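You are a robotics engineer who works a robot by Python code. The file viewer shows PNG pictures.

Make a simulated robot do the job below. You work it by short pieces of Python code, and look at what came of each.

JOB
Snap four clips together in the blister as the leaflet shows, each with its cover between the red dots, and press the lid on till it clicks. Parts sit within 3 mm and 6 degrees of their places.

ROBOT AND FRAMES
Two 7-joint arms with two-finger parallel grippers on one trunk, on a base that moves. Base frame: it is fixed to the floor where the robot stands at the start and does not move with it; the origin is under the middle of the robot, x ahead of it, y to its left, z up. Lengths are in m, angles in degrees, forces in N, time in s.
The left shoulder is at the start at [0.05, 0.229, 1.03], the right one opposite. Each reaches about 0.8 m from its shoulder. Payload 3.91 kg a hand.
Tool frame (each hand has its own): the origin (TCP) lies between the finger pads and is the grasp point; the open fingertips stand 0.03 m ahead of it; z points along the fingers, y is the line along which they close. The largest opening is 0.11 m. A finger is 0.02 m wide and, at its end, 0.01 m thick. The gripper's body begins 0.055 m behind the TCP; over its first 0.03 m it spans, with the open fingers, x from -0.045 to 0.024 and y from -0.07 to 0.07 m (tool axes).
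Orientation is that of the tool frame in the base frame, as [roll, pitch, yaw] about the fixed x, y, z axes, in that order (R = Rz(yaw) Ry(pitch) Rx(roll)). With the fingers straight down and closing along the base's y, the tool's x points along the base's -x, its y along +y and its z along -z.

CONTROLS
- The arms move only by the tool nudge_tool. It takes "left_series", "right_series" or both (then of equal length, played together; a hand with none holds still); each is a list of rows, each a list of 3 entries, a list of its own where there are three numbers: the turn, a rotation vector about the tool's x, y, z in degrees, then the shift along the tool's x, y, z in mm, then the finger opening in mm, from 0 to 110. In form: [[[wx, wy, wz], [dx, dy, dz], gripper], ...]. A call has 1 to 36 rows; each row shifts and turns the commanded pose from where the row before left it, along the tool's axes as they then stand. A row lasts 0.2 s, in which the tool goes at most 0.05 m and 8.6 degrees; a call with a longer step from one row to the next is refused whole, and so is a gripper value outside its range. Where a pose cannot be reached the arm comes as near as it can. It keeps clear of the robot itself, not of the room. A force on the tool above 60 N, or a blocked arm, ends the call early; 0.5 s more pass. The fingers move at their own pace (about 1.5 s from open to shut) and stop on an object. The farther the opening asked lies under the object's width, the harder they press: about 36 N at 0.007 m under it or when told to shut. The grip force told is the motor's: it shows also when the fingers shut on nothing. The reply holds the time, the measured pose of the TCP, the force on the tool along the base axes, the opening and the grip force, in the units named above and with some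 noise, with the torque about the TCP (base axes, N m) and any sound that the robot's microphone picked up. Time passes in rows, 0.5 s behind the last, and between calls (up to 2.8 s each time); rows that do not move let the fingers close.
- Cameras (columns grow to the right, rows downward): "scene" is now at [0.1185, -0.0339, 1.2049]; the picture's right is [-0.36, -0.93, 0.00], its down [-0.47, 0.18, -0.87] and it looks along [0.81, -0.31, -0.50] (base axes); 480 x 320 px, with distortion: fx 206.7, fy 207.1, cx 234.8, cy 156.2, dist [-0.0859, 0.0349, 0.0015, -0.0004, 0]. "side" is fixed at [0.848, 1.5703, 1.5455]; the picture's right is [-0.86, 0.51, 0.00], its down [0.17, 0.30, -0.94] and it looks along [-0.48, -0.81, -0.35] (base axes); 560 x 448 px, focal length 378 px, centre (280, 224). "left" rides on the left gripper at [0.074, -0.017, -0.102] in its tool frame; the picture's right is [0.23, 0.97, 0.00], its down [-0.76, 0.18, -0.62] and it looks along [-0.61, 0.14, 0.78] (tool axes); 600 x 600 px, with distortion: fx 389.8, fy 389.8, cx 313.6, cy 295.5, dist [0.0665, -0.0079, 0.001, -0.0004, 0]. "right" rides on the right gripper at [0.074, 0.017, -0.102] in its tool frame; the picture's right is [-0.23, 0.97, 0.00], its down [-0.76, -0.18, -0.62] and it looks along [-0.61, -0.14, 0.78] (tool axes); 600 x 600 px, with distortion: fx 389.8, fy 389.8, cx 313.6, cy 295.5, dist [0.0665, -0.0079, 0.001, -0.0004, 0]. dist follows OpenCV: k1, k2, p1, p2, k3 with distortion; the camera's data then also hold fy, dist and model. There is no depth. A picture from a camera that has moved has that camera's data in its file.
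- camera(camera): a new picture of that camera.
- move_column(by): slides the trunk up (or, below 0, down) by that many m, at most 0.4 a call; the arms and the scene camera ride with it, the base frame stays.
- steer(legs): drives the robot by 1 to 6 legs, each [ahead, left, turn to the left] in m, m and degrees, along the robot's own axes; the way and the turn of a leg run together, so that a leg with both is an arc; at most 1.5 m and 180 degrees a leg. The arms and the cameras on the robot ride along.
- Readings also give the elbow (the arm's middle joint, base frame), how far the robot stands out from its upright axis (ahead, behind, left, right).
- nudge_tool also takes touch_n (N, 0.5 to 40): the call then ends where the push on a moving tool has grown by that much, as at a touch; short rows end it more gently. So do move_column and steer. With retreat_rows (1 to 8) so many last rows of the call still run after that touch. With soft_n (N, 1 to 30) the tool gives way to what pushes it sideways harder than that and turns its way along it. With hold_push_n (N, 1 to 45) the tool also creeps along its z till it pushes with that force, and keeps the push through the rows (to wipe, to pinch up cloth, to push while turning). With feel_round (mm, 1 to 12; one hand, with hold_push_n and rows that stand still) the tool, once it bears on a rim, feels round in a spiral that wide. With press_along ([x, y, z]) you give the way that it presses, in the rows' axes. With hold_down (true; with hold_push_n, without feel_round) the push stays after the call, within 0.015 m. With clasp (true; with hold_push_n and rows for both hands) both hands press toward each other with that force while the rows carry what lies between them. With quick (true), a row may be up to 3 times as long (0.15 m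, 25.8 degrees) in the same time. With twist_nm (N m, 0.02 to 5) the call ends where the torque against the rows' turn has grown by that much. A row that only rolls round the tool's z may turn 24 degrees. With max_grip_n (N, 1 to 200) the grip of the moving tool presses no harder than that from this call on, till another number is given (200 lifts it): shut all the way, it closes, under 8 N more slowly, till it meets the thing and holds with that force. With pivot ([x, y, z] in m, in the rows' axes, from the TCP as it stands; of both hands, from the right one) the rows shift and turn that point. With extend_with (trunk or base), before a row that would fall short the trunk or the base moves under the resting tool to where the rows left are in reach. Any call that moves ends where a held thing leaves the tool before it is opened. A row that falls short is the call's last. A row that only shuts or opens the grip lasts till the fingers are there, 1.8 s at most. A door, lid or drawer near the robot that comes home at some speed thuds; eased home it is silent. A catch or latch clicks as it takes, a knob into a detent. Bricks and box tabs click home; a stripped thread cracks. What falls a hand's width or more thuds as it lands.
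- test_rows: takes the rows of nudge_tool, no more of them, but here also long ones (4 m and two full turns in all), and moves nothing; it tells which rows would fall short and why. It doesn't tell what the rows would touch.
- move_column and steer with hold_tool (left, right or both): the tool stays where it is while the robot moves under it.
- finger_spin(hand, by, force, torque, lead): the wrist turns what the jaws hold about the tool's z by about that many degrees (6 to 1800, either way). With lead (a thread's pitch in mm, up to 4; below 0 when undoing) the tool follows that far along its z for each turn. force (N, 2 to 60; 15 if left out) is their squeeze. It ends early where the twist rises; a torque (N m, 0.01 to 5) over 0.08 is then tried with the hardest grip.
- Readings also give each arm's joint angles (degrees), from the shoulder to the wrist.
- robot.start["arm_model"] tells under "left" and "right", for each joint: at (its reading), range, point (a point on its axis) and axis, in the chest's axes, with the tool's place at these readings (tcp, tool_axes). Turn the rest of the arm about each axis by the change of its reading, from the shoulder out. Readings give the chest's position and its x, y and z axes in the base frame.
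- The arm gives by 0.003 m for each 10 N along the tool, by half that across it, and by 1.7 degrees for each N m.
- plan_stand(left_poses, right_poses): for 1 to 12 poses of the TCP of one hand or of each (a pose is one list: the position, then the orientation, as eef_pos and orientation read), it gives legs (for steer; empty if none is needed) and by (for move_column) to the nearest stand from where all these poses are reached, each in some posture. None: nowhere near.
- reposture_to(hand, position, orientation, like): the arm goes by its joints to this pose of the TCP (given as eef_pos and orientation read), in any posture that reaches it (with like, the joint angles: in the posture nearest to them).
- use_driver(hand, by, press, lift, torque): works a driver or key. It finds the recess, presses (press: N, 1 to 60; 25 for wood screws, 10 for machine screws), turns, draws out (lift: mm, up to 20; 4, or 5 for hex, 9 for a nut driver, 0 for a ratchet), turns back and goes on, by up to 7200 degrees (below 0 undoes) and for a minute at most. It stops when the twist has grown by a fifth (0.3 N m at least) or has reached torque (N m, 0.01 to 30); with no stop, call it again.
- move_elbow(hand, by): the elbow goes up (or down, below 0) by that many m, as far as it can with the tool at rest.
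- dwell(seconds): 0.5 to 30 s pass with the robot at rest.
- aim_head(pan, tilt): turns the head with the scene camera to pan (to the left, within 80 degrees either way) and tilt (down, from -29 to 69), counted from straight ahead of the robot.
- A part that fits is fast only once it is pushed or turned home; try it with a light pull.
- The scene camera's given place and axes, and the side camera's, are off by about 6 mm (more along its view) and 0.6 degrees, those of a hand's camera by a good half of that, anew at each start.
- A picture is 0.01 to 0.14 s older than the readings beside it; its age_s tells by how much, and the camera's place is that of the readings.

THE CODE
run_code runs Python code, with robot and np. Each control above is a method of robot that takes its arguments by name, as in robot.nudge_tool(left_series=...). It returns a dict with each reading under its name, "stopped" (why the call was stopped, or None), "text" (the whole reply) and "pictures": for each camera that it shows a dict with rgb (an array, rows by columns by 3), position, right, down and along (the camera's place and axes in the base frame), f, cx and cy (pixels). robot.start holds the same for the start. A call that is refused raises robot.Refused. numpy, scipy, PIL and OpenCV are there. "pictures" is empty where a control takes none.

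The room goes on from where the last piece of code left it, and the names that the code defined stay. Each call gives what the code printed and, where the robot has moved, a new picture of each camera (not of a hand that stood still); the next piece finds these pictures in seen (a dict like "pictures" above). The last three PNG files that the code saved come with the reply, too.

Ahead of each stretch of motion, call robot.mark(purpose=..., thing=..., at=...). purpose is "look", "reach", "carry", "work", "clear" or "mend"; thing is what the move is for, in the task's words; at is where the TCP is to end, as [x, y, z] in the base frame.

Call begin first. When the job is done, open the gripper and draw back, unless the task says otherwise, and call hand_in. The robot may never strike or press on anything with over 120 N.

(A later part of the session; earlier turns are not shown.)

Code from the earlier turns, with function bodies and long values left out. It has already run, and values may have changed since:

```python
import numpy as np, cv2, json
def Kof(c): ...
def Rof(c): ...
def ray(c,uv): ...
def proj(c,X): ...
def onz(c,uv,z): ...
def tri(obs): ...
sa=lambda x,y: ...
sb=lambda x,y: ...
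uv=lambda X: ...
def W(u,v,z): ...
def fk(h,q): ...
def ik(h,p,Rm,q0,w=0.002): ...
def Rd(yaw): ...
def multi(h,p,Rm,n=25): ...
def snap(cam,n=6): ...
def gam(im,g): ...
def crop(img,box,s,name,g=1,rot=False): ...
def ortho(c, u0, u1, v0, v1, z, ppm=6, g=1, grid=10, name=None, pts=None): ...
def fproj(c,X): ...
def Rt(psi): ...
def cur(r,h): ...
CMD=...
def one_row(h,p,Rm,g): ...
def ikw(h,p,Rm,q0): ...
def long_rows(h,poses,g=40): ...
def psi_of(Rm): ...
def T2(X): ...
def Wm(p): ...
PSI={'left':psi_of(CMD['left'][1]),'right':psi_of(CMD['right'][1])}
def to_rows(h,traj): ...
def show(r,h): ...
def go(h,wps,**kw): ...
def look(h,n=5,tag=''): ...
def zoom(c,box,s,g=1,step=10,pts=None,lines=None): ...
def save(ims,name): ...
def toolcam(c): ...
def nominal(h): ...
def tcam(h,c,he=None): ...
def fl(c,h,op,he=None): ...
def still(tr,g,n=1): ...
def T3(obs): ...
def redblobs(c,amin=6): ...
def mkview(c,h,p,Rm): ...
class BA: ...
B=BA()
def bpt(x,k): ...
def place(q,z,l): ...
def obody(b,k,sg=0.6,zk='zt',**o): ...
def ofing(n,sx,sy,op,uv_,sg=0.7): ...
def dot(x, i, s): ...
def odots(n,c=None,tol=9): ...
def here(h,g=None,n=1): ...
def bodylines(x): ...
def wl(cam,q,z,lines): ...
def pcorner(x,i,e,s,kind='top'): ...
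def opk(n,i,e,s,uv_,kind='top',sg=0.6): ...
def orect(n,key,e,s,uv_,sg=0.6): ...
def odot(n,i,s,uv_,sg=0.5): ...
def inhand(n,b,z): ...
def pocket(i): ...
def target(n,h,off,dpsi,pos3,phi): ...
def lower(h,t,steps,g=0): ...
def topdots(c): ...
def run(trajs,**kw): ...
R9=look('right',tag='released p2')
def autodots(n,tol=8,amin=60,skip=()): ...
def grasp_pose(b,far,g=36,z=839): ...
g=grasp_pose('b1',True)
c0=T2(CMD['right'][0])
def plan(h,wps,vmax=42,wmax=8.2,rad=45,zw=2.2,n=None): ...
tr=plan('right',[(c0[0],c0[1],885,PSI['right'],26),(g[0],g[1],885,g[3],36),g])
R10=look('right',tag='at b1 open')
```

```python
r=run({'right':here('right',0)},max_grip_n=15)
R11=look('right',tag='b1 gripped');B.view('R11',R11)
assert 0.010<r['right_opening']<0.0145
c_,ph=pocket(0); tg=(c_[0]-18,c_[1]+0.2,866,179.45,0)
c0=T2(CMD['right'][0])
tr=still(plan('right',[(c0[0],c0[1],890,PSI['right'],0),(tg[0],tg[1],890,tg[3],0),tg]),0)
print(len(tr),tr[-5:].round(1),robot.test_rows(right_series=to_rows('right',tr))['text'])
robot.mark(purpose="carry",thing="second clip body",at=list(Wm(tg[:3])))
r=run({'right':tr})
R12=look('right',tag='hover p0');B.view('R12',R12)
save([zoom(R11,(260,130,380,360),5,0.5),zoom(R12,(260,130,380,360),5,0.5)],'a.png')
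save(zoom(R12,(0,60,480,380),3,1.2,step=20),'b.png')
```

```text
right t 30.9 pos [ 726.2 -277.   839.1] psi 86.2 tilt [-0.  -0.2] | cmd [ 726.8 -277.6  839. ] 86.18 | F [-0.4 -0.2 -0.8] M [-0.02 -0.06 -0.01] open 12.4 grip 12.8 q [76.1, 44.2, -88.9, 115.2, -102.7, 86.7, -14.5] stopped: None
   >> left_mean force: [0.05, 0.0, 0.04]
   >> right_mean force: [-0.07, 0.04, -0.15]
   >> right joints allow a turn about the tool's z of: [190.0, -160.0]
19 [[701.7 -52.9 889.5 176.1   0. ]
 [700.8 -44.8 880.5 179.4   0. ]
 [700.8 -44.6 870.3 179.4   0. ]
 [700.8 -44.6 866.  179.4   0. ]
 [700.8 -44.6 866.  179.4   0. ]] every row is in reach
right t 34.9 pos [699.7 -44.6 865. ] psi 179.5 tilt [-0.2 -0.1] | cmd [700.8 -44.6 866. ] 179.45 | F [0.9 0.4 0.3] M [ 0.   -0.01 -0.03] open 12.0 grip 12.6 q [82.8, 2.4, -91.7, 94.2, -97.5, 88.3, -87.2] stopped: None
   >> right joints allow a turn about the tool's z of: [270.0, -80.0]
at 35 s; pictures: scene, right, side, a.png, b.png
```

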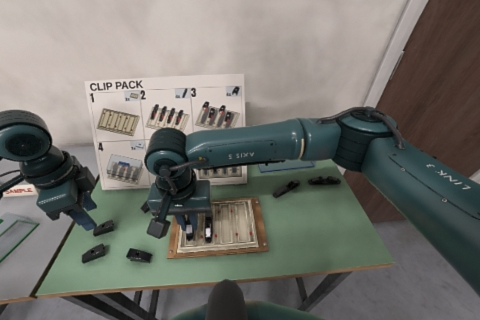

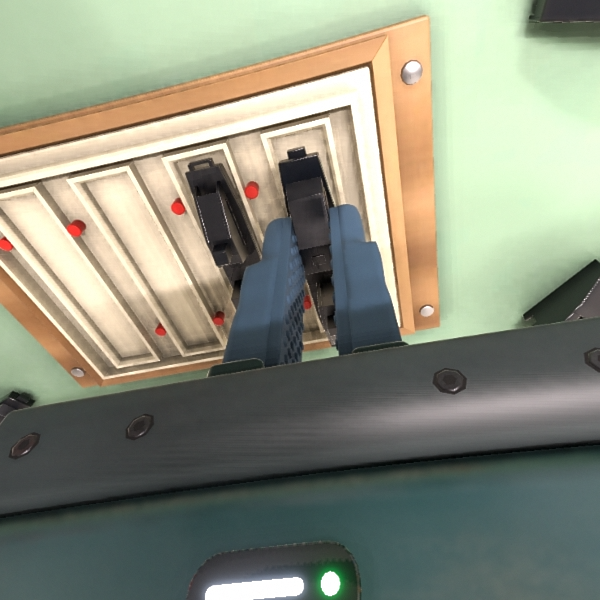

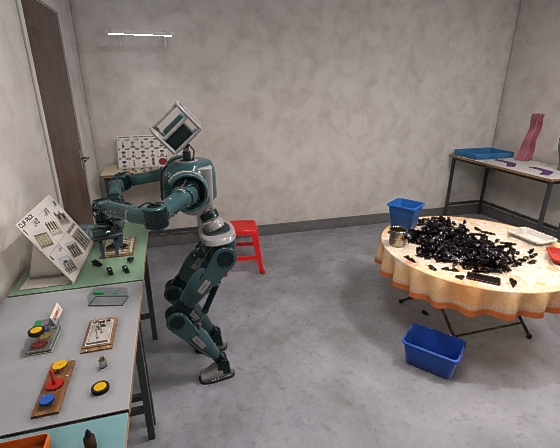

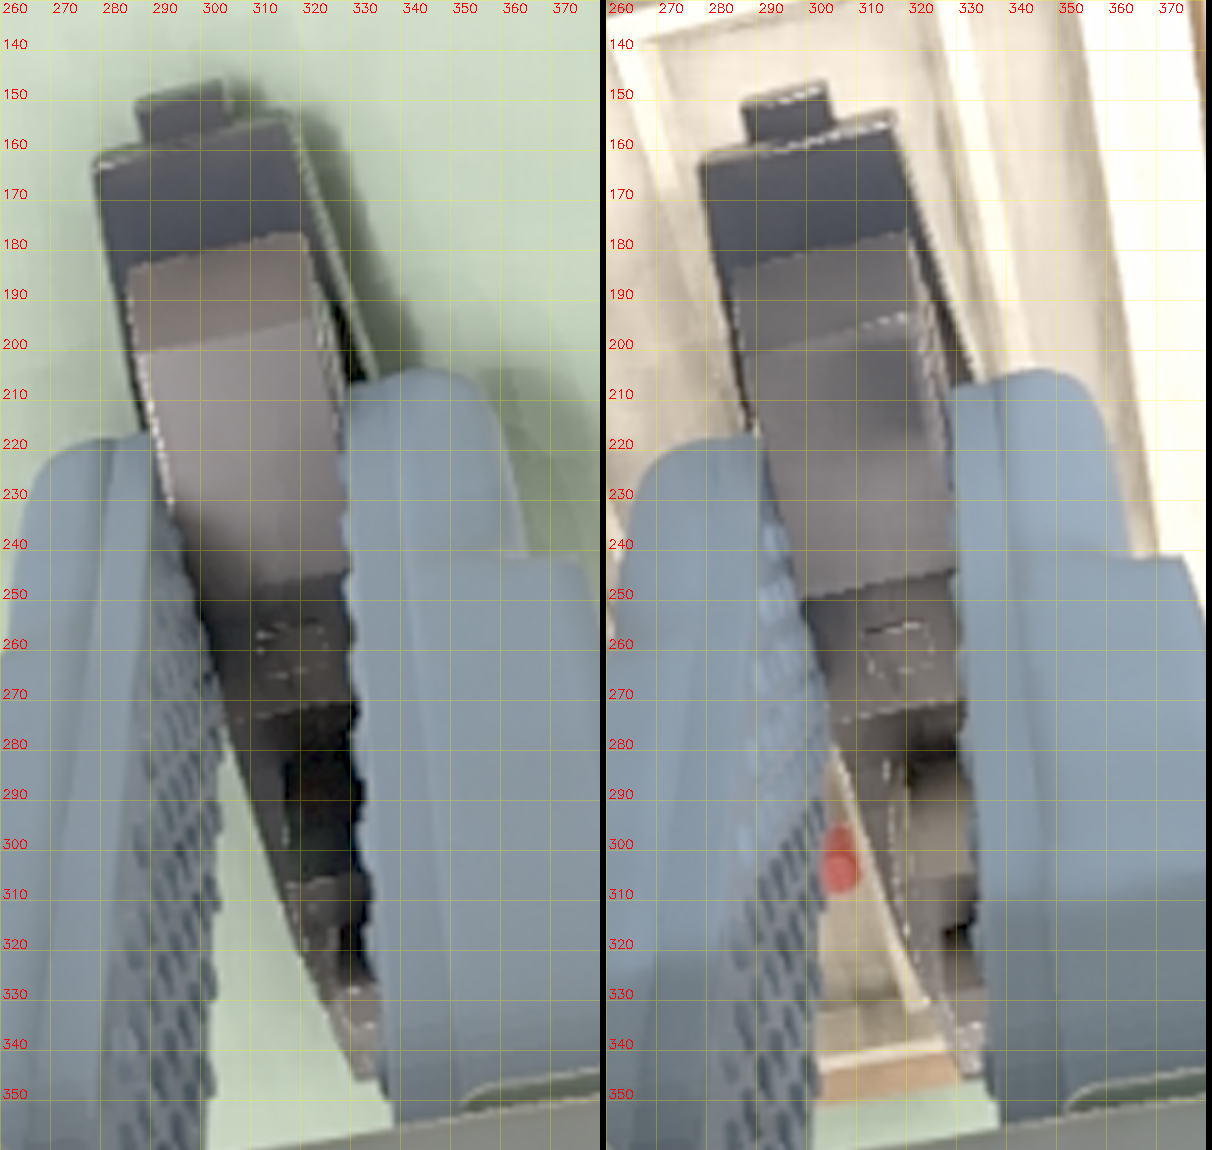

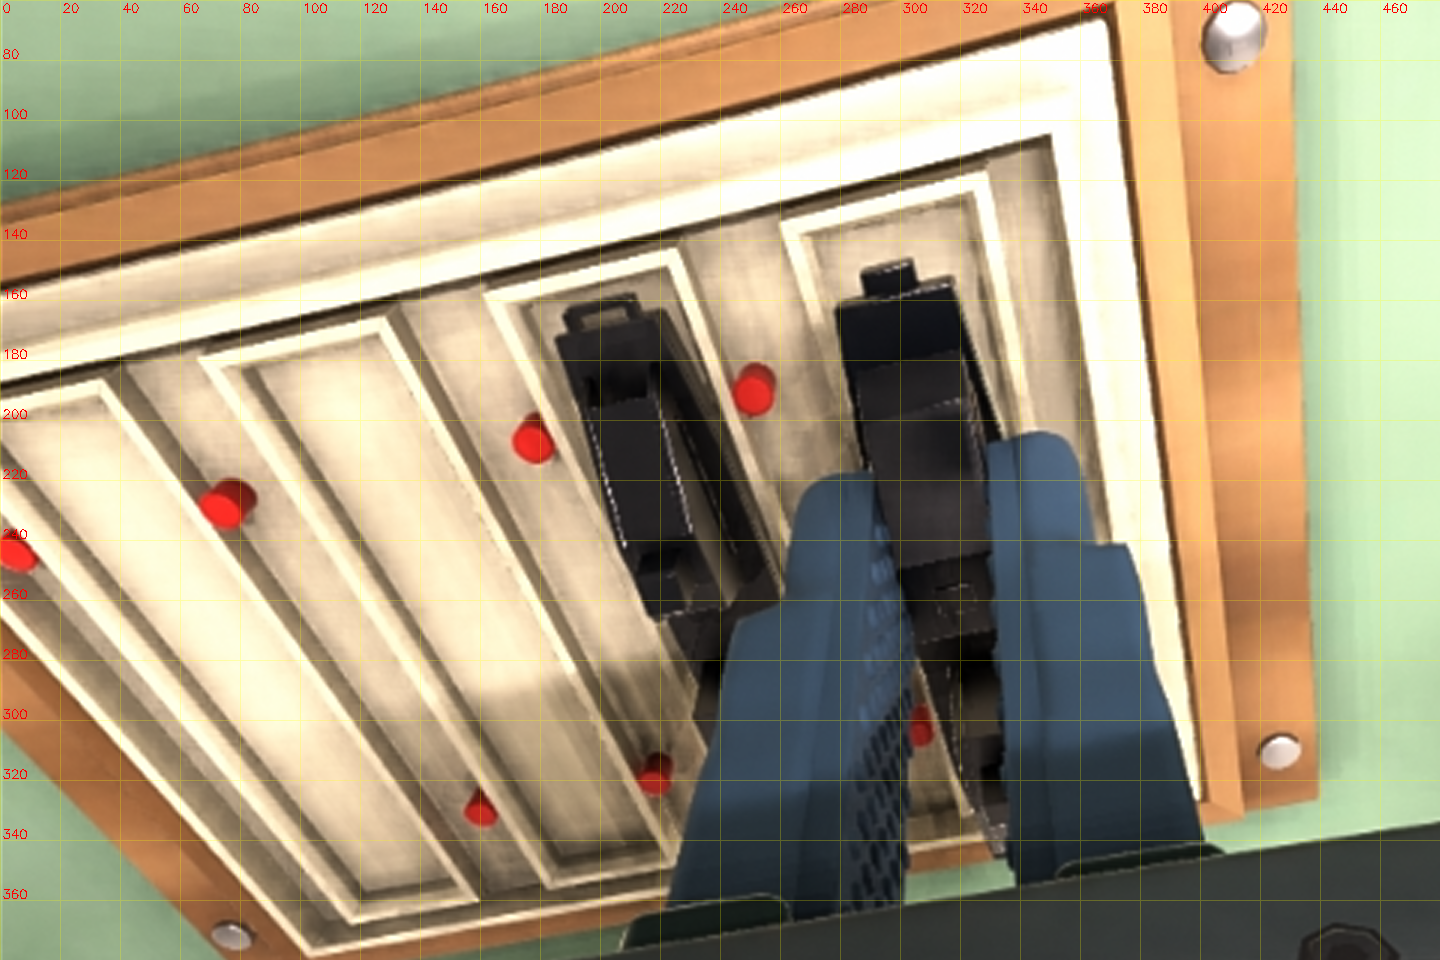

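```python
for k,p in {'Bt-':(278,163.3),'Bt+':(316.5,155),'HH-':(306,274.5),'HH+':(338,268.5),'At-':(331.5,346),'At+':(358.5,341.5)}.items(): obody('b1',k,R10=p)
orect('R10','scr',-1,-1,(36,94.5),1.2)
B.add('b1g',B.x['b1'].copy())
for k,p in {'Bt-':(278.5,163.3),'Bt+':(316.7,155),'HH-':(307,274.5),'At-':(331,346)}.items(): obody('b1g',k,R11=p)
for a in [(0,-1,-1,(259.7,134)),(0,-1,1,(329,117)),(1,-1,-1,(161,158)),(1,-1,1,(225.7,142.3)),(2,-1,-1,(66,179)),(2,-1,1,(128.7,165)),(3,-1,1,(34.5,186.3)),(3,1,-1,(117.5,368)),(3,1,1,(159.5,360.7)),(2,1,-1,(182.5,356.3))]: opk('R12',*a)
orect('R12','rim',-1,1,(351,104.3));orect('R12','scr',-1,1,(411.5,72.3),1);orect('R12','scr',1,1,(426.3,310.3));orect('R12','scr',1,-1,(77.3,371.7))
print(autodots('R12',skip=[(0,-1),(0,1),(2,1)]))
import time;t0=time.time()
B.solve(verbose=2);print(time.time()-t0)
B.pr_('heright','zt','bl','dots','pk','rim','b1','b1g','b2','b3')
for n in B.views:
    if 'cmd' in B.views[n]: print(n,T2(B.tool(n)[0]).round(1),round(psi_of(B.tool(n)[1]),2),'true-cmd',T2(B.tool(n)[0]-B.views[n]['cmd'][0]).round(1))
off,dps=inhand('R11','b1g',B.x['zt'][0]); c_,ph=pocket(0);print(off,dps)
t=target('R12','right',off,dps,(c_[0],c_[1],B.x['zs2'][0]),ph); print(t)
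save(zoom(R10,(450,100,600,320),5,0.5,lines=wl(B.cam('R10'),B.x['b2'],B.x['zt'][0],bodylines(B.x))),'a.png')
```

```text
[(1, 1, 1.0), (1, -1, 1.06), (2, -1, 1.04), (3, 1, 1.14)]
R4 rms 1.22 [('b4nB0-', (-0.0, 2.2)), ('b4nHt+', (2.3, 0.9)), ('b4nHt-', (2.4, 1.6)), ('b4nP0-', (2.7, -0.3)), ('b4nP1+', (-3.2, 0.8))]
R3 rms 0.75 [('b3HH+', (-2.7, 0.5))]
R1 rms 0.59 []
R2 rms 0.4 []
L1 rms 0.31 []
L2 rms 0.43 []
R6 rms 0.55 []
R7 rms 0.42 []
R8 rms 0.44 []
R9 rms 0.36 []
R10 rms 0.22 []
R11 rms 0.45 []
R12 rms 0.35 []
10.316672325134277
heright [-0.86 -1.15 -0.03 -0.11  0.14 -0.01] +- [0.37 0.25 0.62 0.06 0.08 0.08]
zt [800.58] +- [0.71]
bl [ 7.1776e+02 -1.0478e+02 -5.6000e-01] +- [0.36 0.25 0.08]
dots [ 39.93  16.21  31.99 814.28] +- [0.09 0.06 0.08 0.73]
pk [ 52.68  13.23 814.12  48.56   9.75 809.82] +- [0.12 0.05 0.72 0.14 0.12 0.79]
rim [ 55.4   81.55 816.18] +- [0.19 0.22 0.77]
b1 [ 725.16 -295.45  266.18] +- [0.32 0.3  0.14]
b1g [ 725.12 -295.33  266.07] +- [0.53 0.72 0.23]
b2 [ 811.4  -301.7   296.82] +- [0.43 0.39 0.24]
b3 [ 826.6  -420.65   86.06] +- [0.5  0.4  0.28]
R3 [ 701.2 -398.1  905.1] 184.67 true-cmd [ 0.2 -0.6  0.1]
R4 [ 699.8 -398.4  838.2] 184.39 true-cmd [-0.2 -0.6 -0.8]
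R5 [ 661.1 -447.   838. ] 181.73 true-cmd [-1.3 -0.4 -1. ]
R6 [ 662. -447.  839.] 181.73 true-cmd [-0.4 -0.5  0. ]
R7 [735.7 -85.1 876.6] 179.97 true-cmd [-0.3 -1.1  0.6]
R8 [737.6 -84.3 849.6] 179.52 true-cmd [ 0.6 -0.8 -0. ]
R9 [735.9 -84.9 847.1] 179.51 true-cmd [ 0.1 -0.5 -0.5]
R10 [ 726.4 -278.1  838.4] 86.17 true-cmd [-0.4 -0.5 -0.6]
R11 [ 726.3 -277.9  838.6] 86.17 true-cmd [-0.5 -0.3 -0.4]
R12 [700.2 -44.5 865.7] 179.48 true-cmd [-0.6  0.1 -0.3]
[-1.73282266e+01 -2.01089713e-02  3.80402913e+01] 179.89973857765847
[701.50994144 -45.00113953 848.97613723 179.51253763]
at 35 s; pictures: a.png
```

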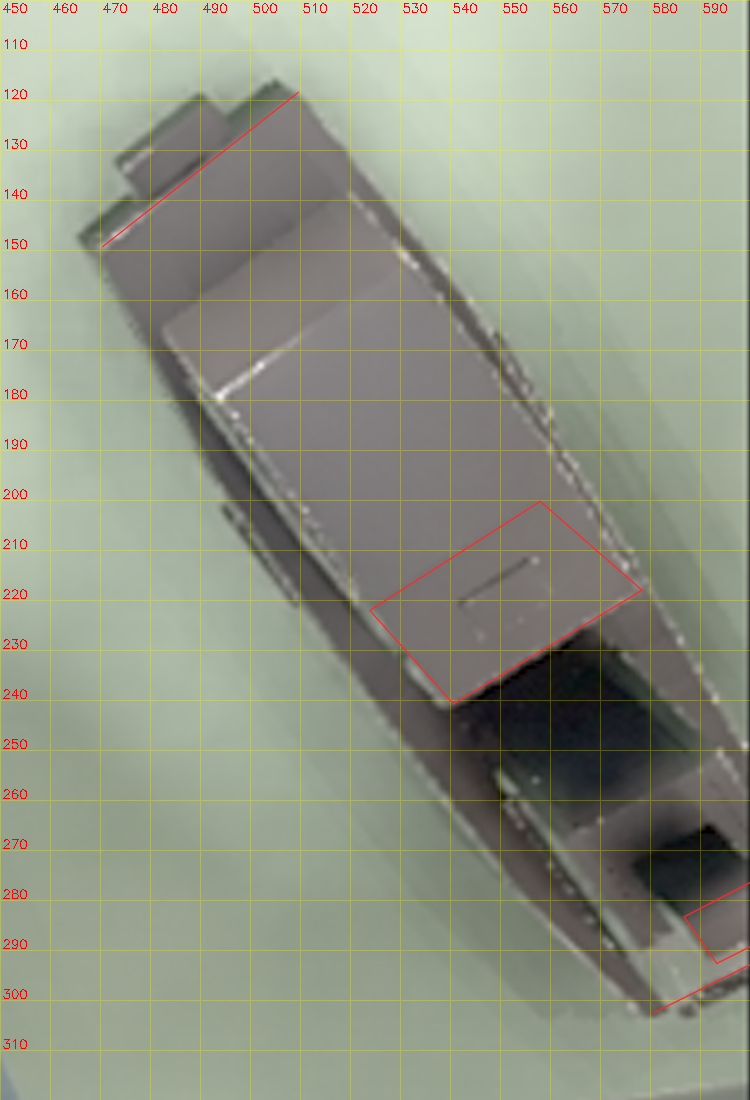

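```python
t=np.array([701.3,-45.0,848.0,179.5])
tr=lower('right',t,[2.5,2,1.4,1.0])
robot.mark(purpose="carry",thing="second clip body",at=list(Wm(t[:3])))
r=run({'right':tr},touch_n=3)
R13=look('right',tag='placed p0');B.view('R13',R13)
print(autodots('R13',skip=[(0,-1),(0,1),(2,1)]))
def pocketlines(cam,i):
    L_=[]
    for kind in('top','floor'):
        ps=fproj(cam,[Wm(pcorner(B.x,i,e,s,kind)) for e,s in((-1,-1),(-1,1),(1,1),(1,-1))]); L_+=[(ps[k],ps[(k+1)%4]) for k in range(4)]
    return L_
B.solve(verbose=0,free=['vR13'])
print(T2(B.tool('R13')[0]))
c_,ph=pocket(0)
save(zoom(R13,(150,110,400,370),4,0.7,step=20,lines=wl(B.cam('R13'),(c_[0],c_[1],ph),B.x['zs2'][0],bodylines(B.x))+pocketlines(B.cam('R13'),0)),'a.png')
```

```text
right t 36.8 pos [701.8 -43.6 848.8] psi 179.4 tilt [-0.1 -0.1] | cmd [701.3 -45.  848. ] 179.5 | F [-0.   0.5  2.6] M [-0.05 -0.   -0.04] open 12.0 grip 12.6 q [81.3, 2.2, -93.2, 93.1, -99.0, 86.9, -87.6] stopped: None
   >> right joints allow a turn about the tool's z of: [270.0, -80.0]
[(1, 1, 1.01), (1, -1, 1.12), (2, -1, 1.01), (3, 1, 1.13)]
[701.90784316 -44.78019178 848.35113279]
at 37 s; pictures: scene, right, side, a.png
```

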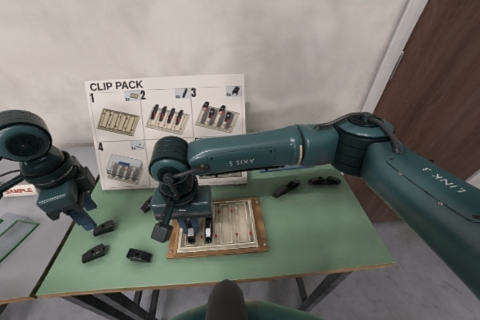

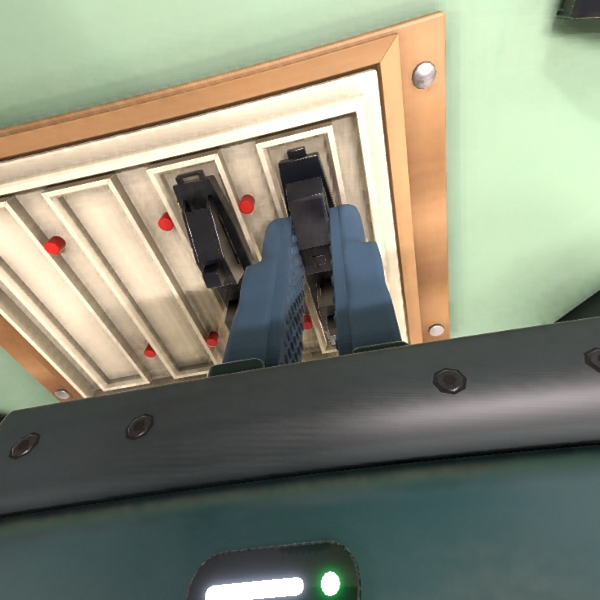

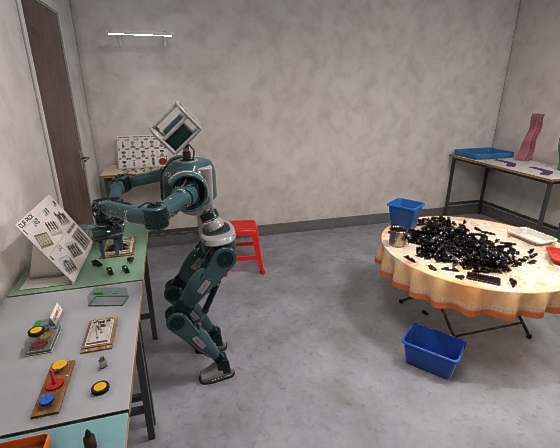

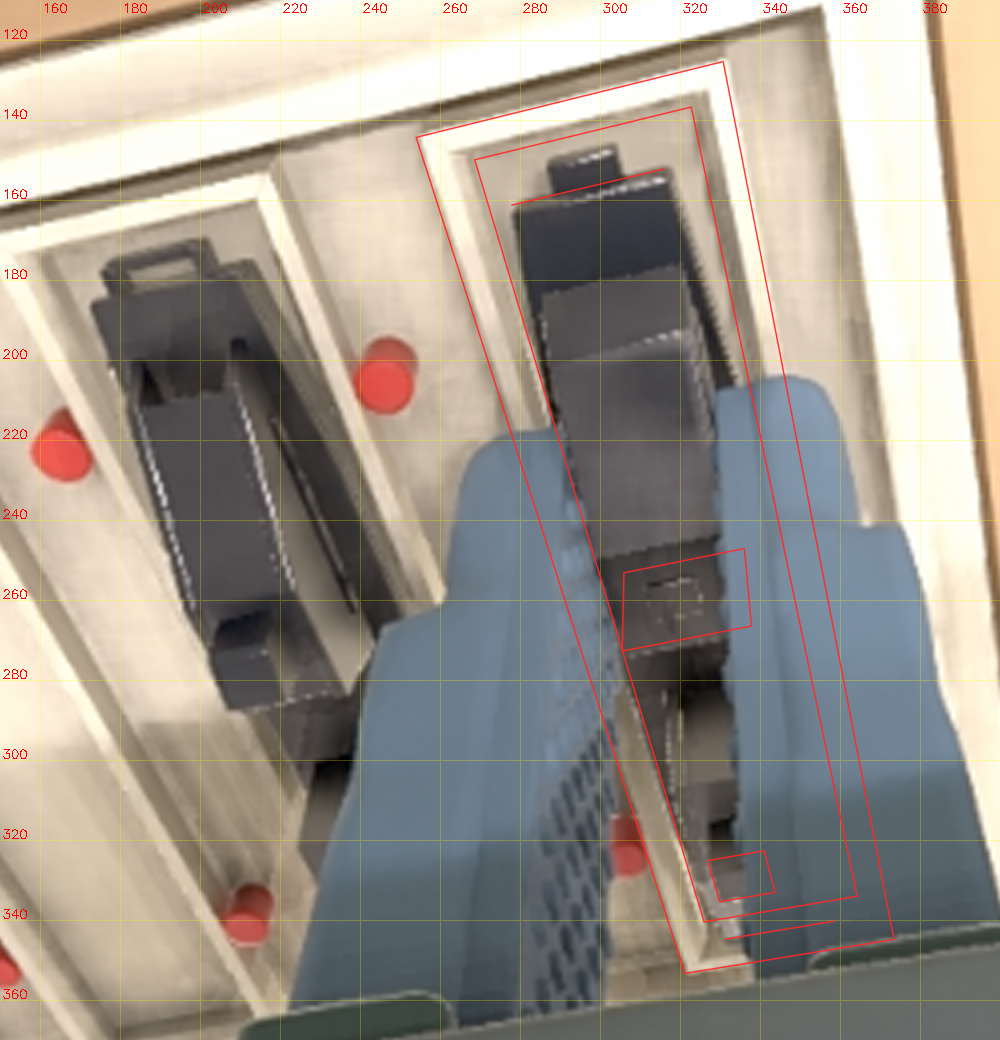

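```python
def release_and_reach(g,name,prev):
    c0=T2(CMD['right'][0])
    robot.mark(purpose="clear",thing=prev,at=list(CMD['right'][0]))
    run({'right':here('right',26)})
    cR=look('right',tag='released')
    tr=plan('right',[(c0[0],c0[1],886,PSI['right'],26),(g[0],g[1],886,g[3],36),g])
    tt=robot.test_rows(right_series=to_rows('right',tr))['text'];print(len(tr),tt); assert 'every row' in tt
    robot.mark(purpose="reach",thing=name,at=list(Wm(g[:3])))
    run({'right':tr})
    return cR,look('right',tag='at '+name)
g=grasp_pose('b2',True);print(g)
R14,R15=release_and_reach(g,"third clip body","second clip body")
B.view('R15',R15)
save([zoom(R14,(230,110,400,370),4,0.7,step=20),zoom(R15,(230,110,400,370),4,0.5,step=20,lines=wl(B.cam('R15'),B.x['b2'],B.x['zt'][0],bodylines(B.x)))],'a.png')
```

```text
(np.float64(803.2808881492372), np.float64(-285.63238189758556), 839, np.float64(116.82246876334142), 36)
right t 37.4 pos [701.8 -43.6 848.7] psi 179.3 tilt [ 0.2 -0.2] | cmd [701.3 -45.  848. ] 179.5 | F [-0.  -0.4  0.2] M [ 0.03 -0.01 -0.02] open 26.2 grip 0.0 q [81.4, 2.1, -93.3, 93.0, -99.0, 87.1, -87.6] stopped: None
   >> left_mean force: [0.18, 0.15, -0.01]
   >> right_mean force: [-0.12, 0.08, 1.1]
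   >> right joints allow a turn about the tool's z of: [270.0, -80.0]
15 every row is in reach
right t 40.8 pos [ 804.4 -286.3  839.1] psi 116.7 tilt [0.1 0.2] | cmd [ 803.3 -285.6  839. ] 116.82 | F [0.9 0.2 0.5] M [-0.03 -0.02 -0.05] open 36.3 grip 0.1 q [79.0, 39.1, -89.1, 97.5, -99.1, 85.2, -57.7] stopped: None
   >> right joints allow a turn about the tool's z of: [230.0, -110.0]
at 41 s; pictures: scene, right, side, a.png
```

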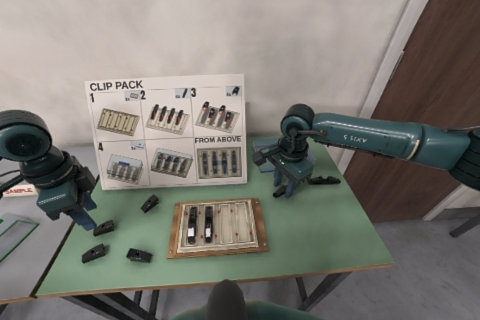

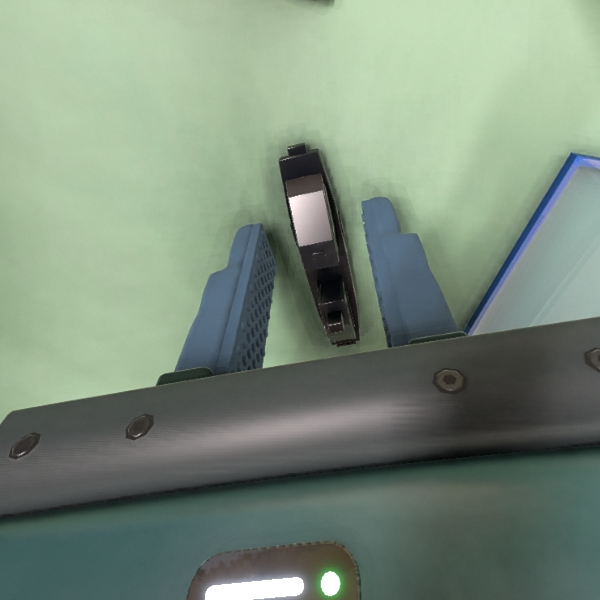

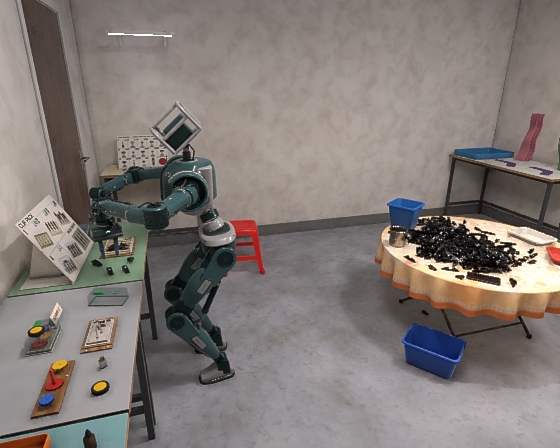

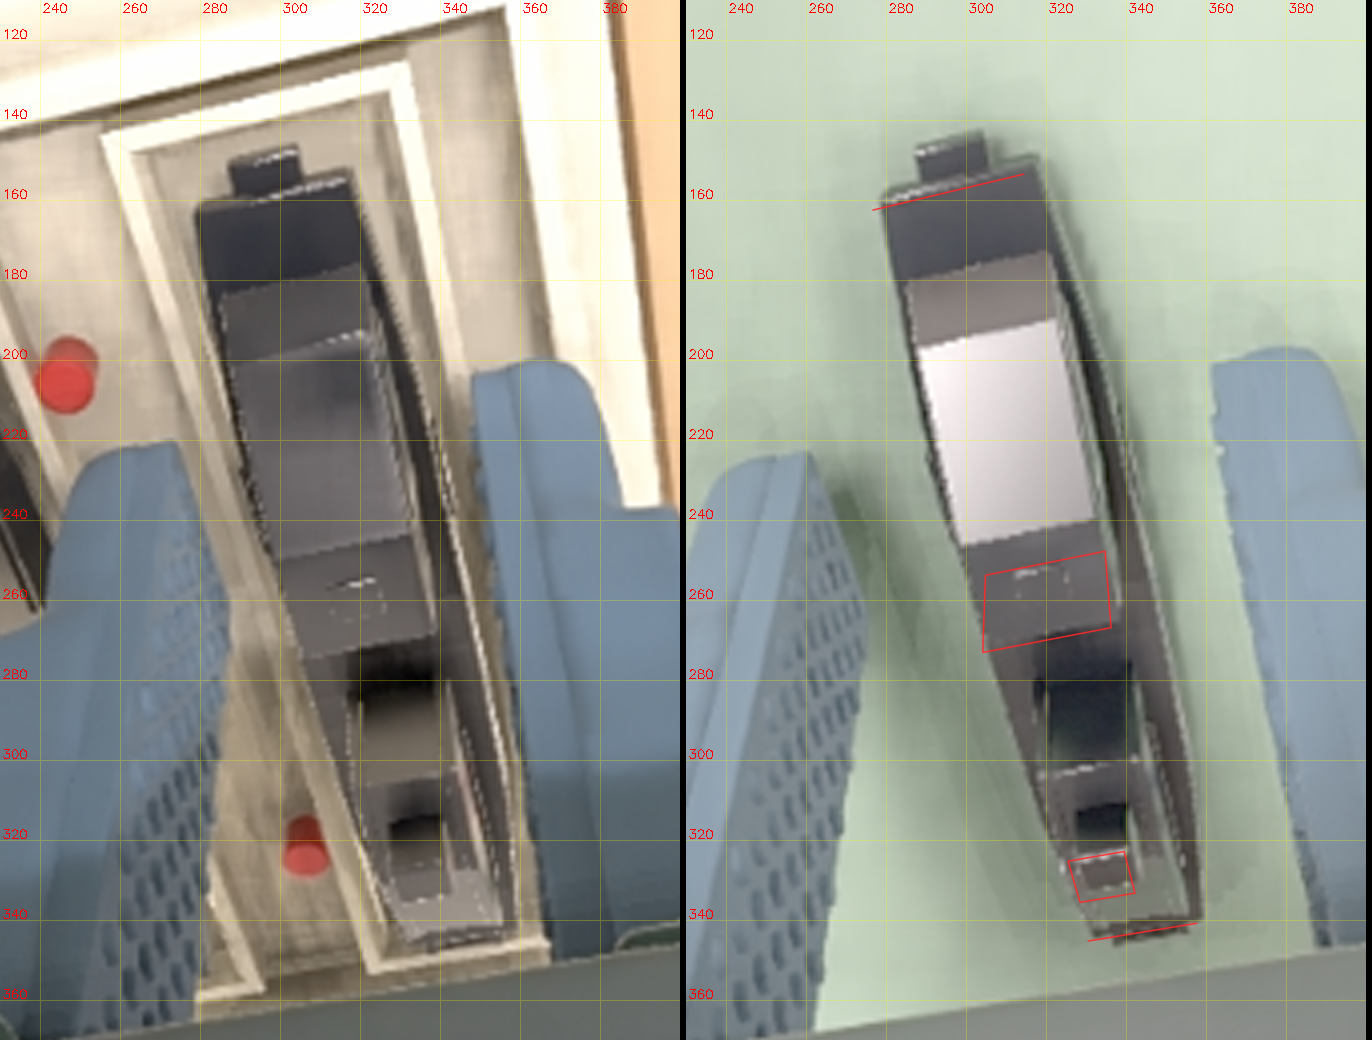

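```python
r=run({'right':here('right',0)},max_grip_n=15)
R16=look('right',tag='b2 gripped');B.view('R16',R16)
assert 0.010<r['right_opening']<0.0145
c_,ph=pocket(2); tg=(c_[0]-16.6,c_[1]+0.2,866,179.45,0);print(c_,tg)
c0=T2(CMD['right'][0])
tr=still(plan('right',[(c0[0],c0[1],890,PSI['right'],0),(tg[0],tg[1],890,tg[3],0),tg]),0)
print(len(tr),robot.test_rows(right_series=to_rows('right',tr))['text'])
robot.mark(purpose="carry",thing="third clip body",at=list(Wm(tg[:3])))
r=run({'right':tr})
R17=look('right',tag='hover p2');B.view('R17',R17)
save([zoom(R16,(260,130,380,360),5,0.5),zoom(R17,(260,130,380,360),5,0.5)],'a.png')
print(autodots('R17',skip=[(2,-1),(2,1)]));B.solve(verbose=1.5,free=['vR17']);print(T2(B.tool('R17')[0]))
save(zoom(R17,(100,60,580,380),3,1.2,step=20,lines=sum([pocketlines(B.cam('R17'),i) for i in range(4)],[])),'b.png')
```

```text
right t 43.1 pos [ 804.4 -286.3  839. ] psi 116.7 tilt [0.1 0.1] | cmd [ 803.3 -285.6  839. ] 116.82 | F [-0.1 -0.  -0.4] M [-0.02  0.   -0.01] open 12.5 grip 13.2 q [79.0, 39.1, -89.1, 97.5, -99.1, 85.1, -57.7] stopped: None
   >> left_mean force: [0.02, -0.15, -0.04]
   >> right_mean force: [0.06, 0.1, 0.05]
   >> right joints allow a turn about the tool's z of: [230.0, -110.0]
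[ 717.56524536 -124.74512658] (np.float64(700.9652453590037), np.float64(-124.545126578395), 866, 179.45, 0)
15 every row is in reach
right t 46.3 pos [ 703.1 -125.   866.2] psi 179.5 tilt [ 0.  -0.1] | cmd [ 701.  -124.5  866. ] 179.45 | F [0.2 0.  0.6] M [-0.01  0.04 -0.02] open 12.0 grip 13.5 q [82.1, 16.9, -91.5, 106.8, -98.4, 88.6, -89.1] stopped: None
   >> right joints allow a turn about the tool's z of: [270.0, -80.0]
[(0, 1, 1.13), (0, -1, 0.99), (1, 1, 1.05), (1, -1, 0.95), (3, 1, 0.94), (3, -1, 0.91)]
R4 rms 1.22 [('b4nB0-', (-0.0, 2.2)), ('b4nHH-', (-1.7, -1.3)), ('b4nHt+', (2.3, 0.9)), ('b4nHt-', (2.4, 1.6)), ('b4nP0-', (2.7, -0.3)), ('b4nP1+', (-3.2, 0.8))]
R3 rms 0.75 [('b3HH+', (-2.7, 0.5))]
R1 rms 0.59 [('b1At+', (1.8, -0.3))]
R2 rms 0.4 []
L1 rms 0.31 []
L2 rms 0.43 []
R6 rms 0.55 []
R7 rms 0.42 [('pk0+1+1floor', (0.9, -1.7))]
R8 rms 0.44 []
R9 rms 0.36 []
R10 rms 0.22 []
R11 rms 0.45 []
R12 rms 0.35 []
R13 rms 0.47 []
R17 rms 0.27 []
[ 701.85151176 -124.26808926  865.71809699]
at 46 s; pictures: scene, right, side, a.png, b.png
```

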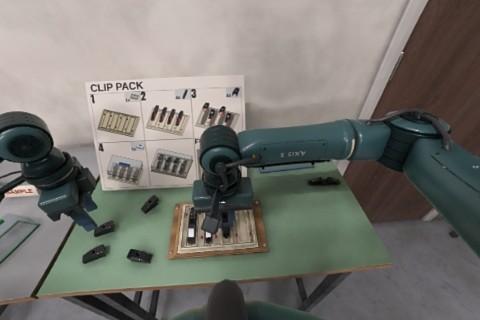

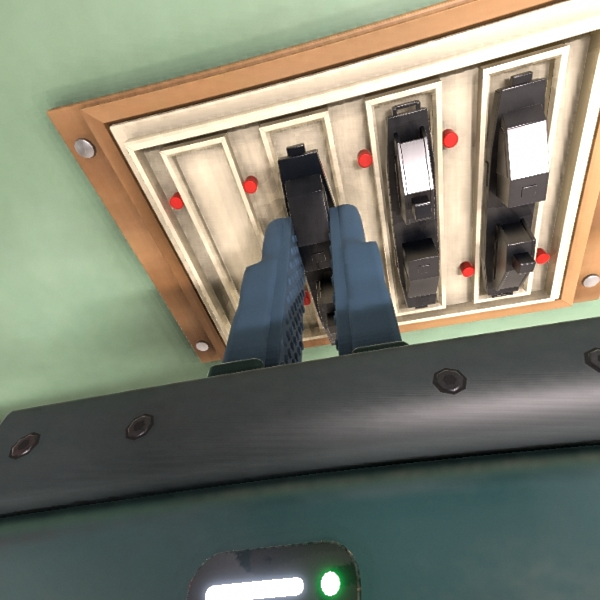

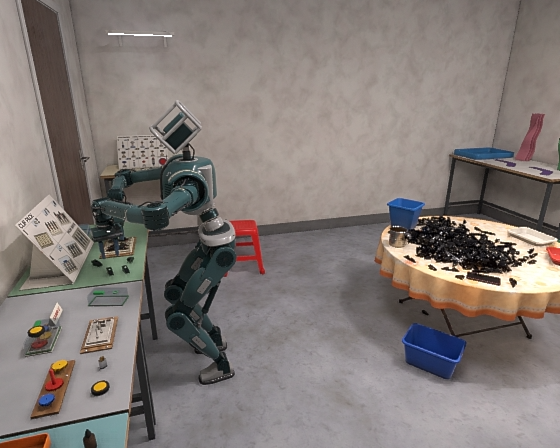

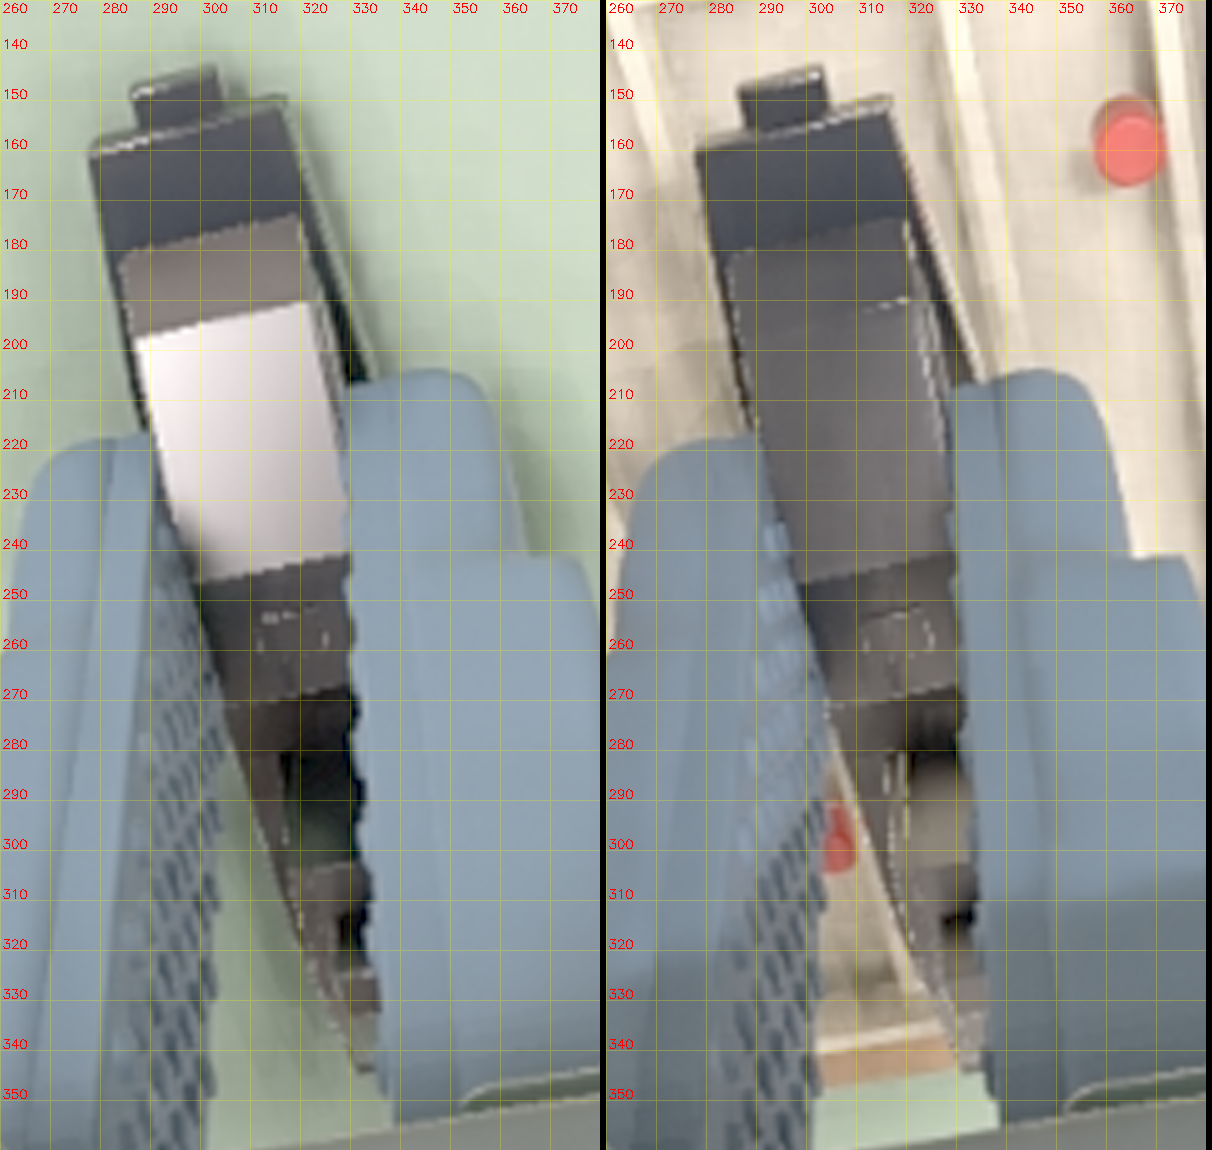

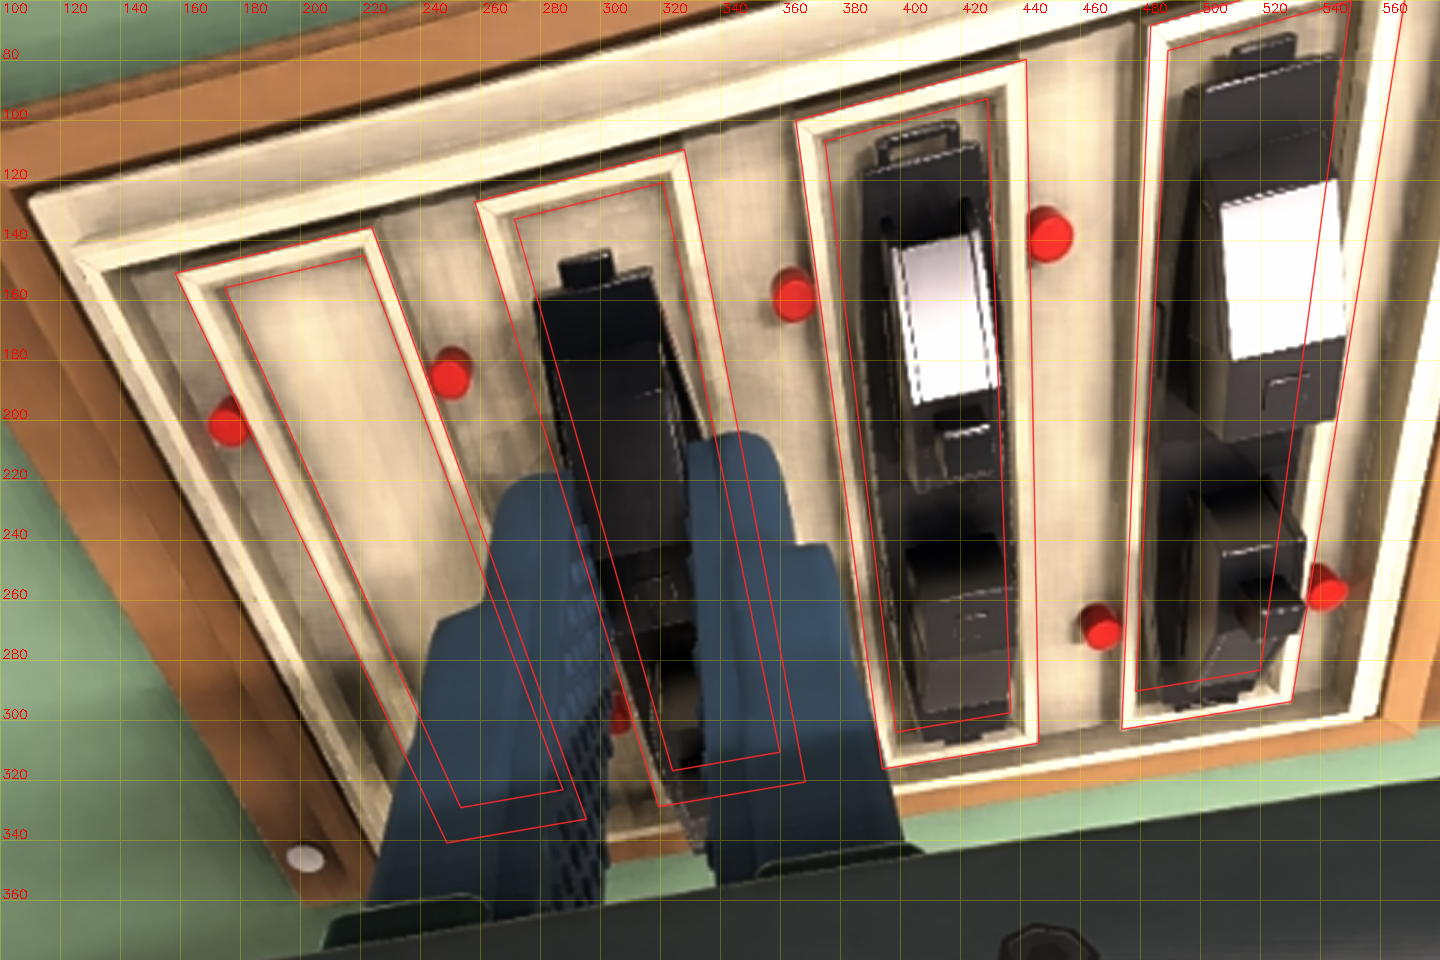

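```python
t=np.array([700.0,-124.8,848.1,179.45])
tr=lower('right',t,[2.5,2,1.4,1.0])
robot.mark(purpose="carry",thing="third clip body",at=list(Wm(t[:3])))
r=run({'right':tr},touch_n=3)
R18=look('right',tag='placed p2');B.view('R18',R18)
print(autodots('R18',skip=[(2,-1),(2,1)]))
B.solve(verbose=0,free=['vR18'])
print(T2(B.tool('R18')[0]))
c_,ph=pocket(2)
save(zoom(R18,(200,110,450,370),4,0.7,step=20,lines=wl(B.cam('R18'),(c_[0],c_[1],ph),B.x['zs2'][0],bodylines(B.x))+pocketlines(B.cam('R18'),2)),'a.png')
```

```text
right t 48.3 pos [ 700.2 -123.4  848.3] psi 179.5 tilt [ 0.  -0.1] | cmd [ 700.2 -123.4  848.3] 179.45 | F [0.7 0.5 0.9] M [ 0.02  0.01 -0.02] open 12.0 grip 13.4 q [80.6, 16.9, -92.9, 106.5, -100.4, 87.2, -89.0] stopped: stopped in row 7 (right hand): the force on the tool changed by as much as was asked; the commanded pose now lies on the row's line, as far along as the tool got
   >> right joints allow a turn about the tool's z of: [270.0, -80.0]
   >> stopped in row 7 (right hand): the force on the tool changed by as much as was asked; the commanded pose now lies on the row's line, as far along as the tool got
[(0, 1, 1.18), (0, -1, 1.13), (1, 1, 1.09), (1, -1, 0.96), (3, 1, 0.97), (3, -1, 0.97)]
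[ 700.41115587 -124.53376532  848.71850611]
at 48 s; pictures: scene, right, side, a.png
```

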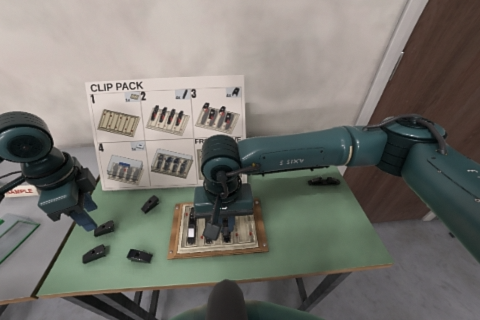

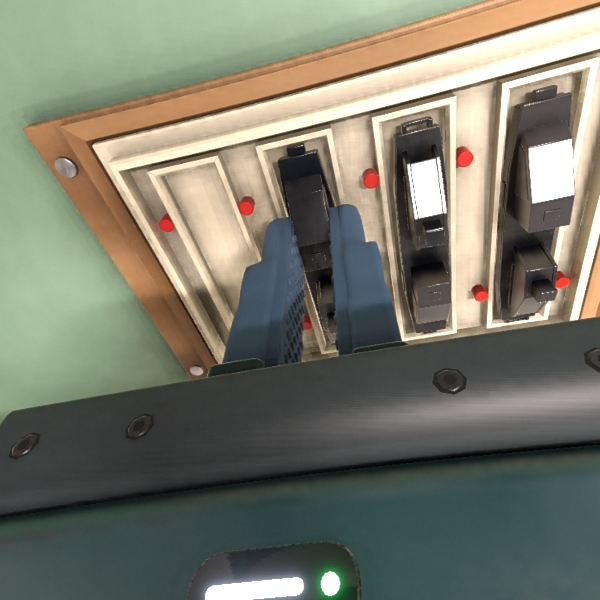

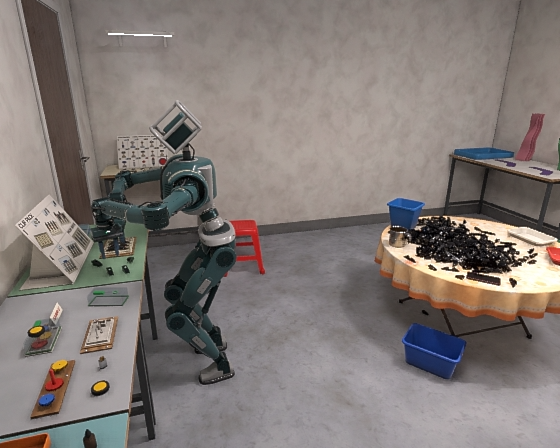

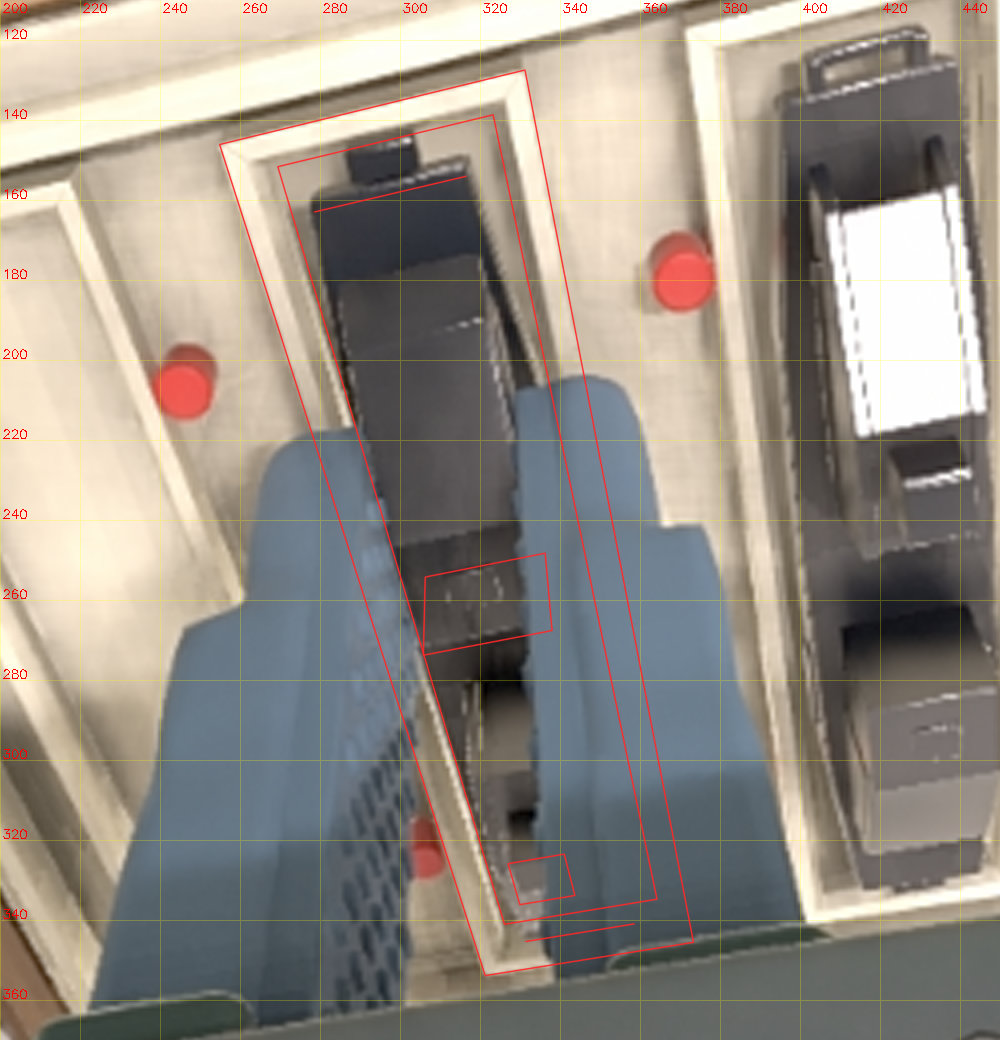

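```python
print(T2(CMD['right'][0]))
g=grasp_pose('b3',False);print(g)
R19,R20=release_and_reach(g,"fourth clip body","third clip body")
B.view('R20',R20)
save([zoom(R19,(230,110,400,370),4,0.7,step=20),zoom(R20,(220,0,400,310),3.4,0.5,step=20,lines=wl(B.cam('R20'),B.x['b3'],B.x['zt'][0],bodylines(B.x)))],'a.png')
```

```text
[ 700.  -124.8  848.3]
(np.float64(825.3600193727331), np.float64(-438.6030376603275), 839, np.float64(86.0645595122583), 36)
right t 48.9 pos [ 700.1 -123.4  848.3] psi 179.5 tilt [ 0.  -0.1] | cmd [ 700.  -124.8  848.3] 179.45 | F [ 0.7  0.3 -0.1] M [ 0.   -0.02  0.02] open 26.3 grip 0.1 q [80.6, 16.9, -92.9, 106.5, -100.4, 87.2, -89.0] stopped: None
   >> left_mean force: [0.22, -0.07, -0.06]
   >> right_mean force: [0.03, -0.01, 0.2]
   >> right joints allow a turn about the tool's z of: [270.0, -80.0]
18 every row is in reach
right t 52.8 pos [ 826.5 -438.   840.1] psi 86.2 tilt [ 0.  -0.1] | cmd [ 825.4 -438.6  839. ] 86.06 | F [-0.2  0.3  0.7] M [-0.04  0.02  0.01] open 36.1 grip 0.0 q [78.4, 55.4, -87.7, 90.7, -96.7, 83.1, -50.2] stopped: None
   >> right joints allow a turn about the tool's z of: [220.0, -120.0]
at 53 s; pictures: scene, right, side, a.png
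```

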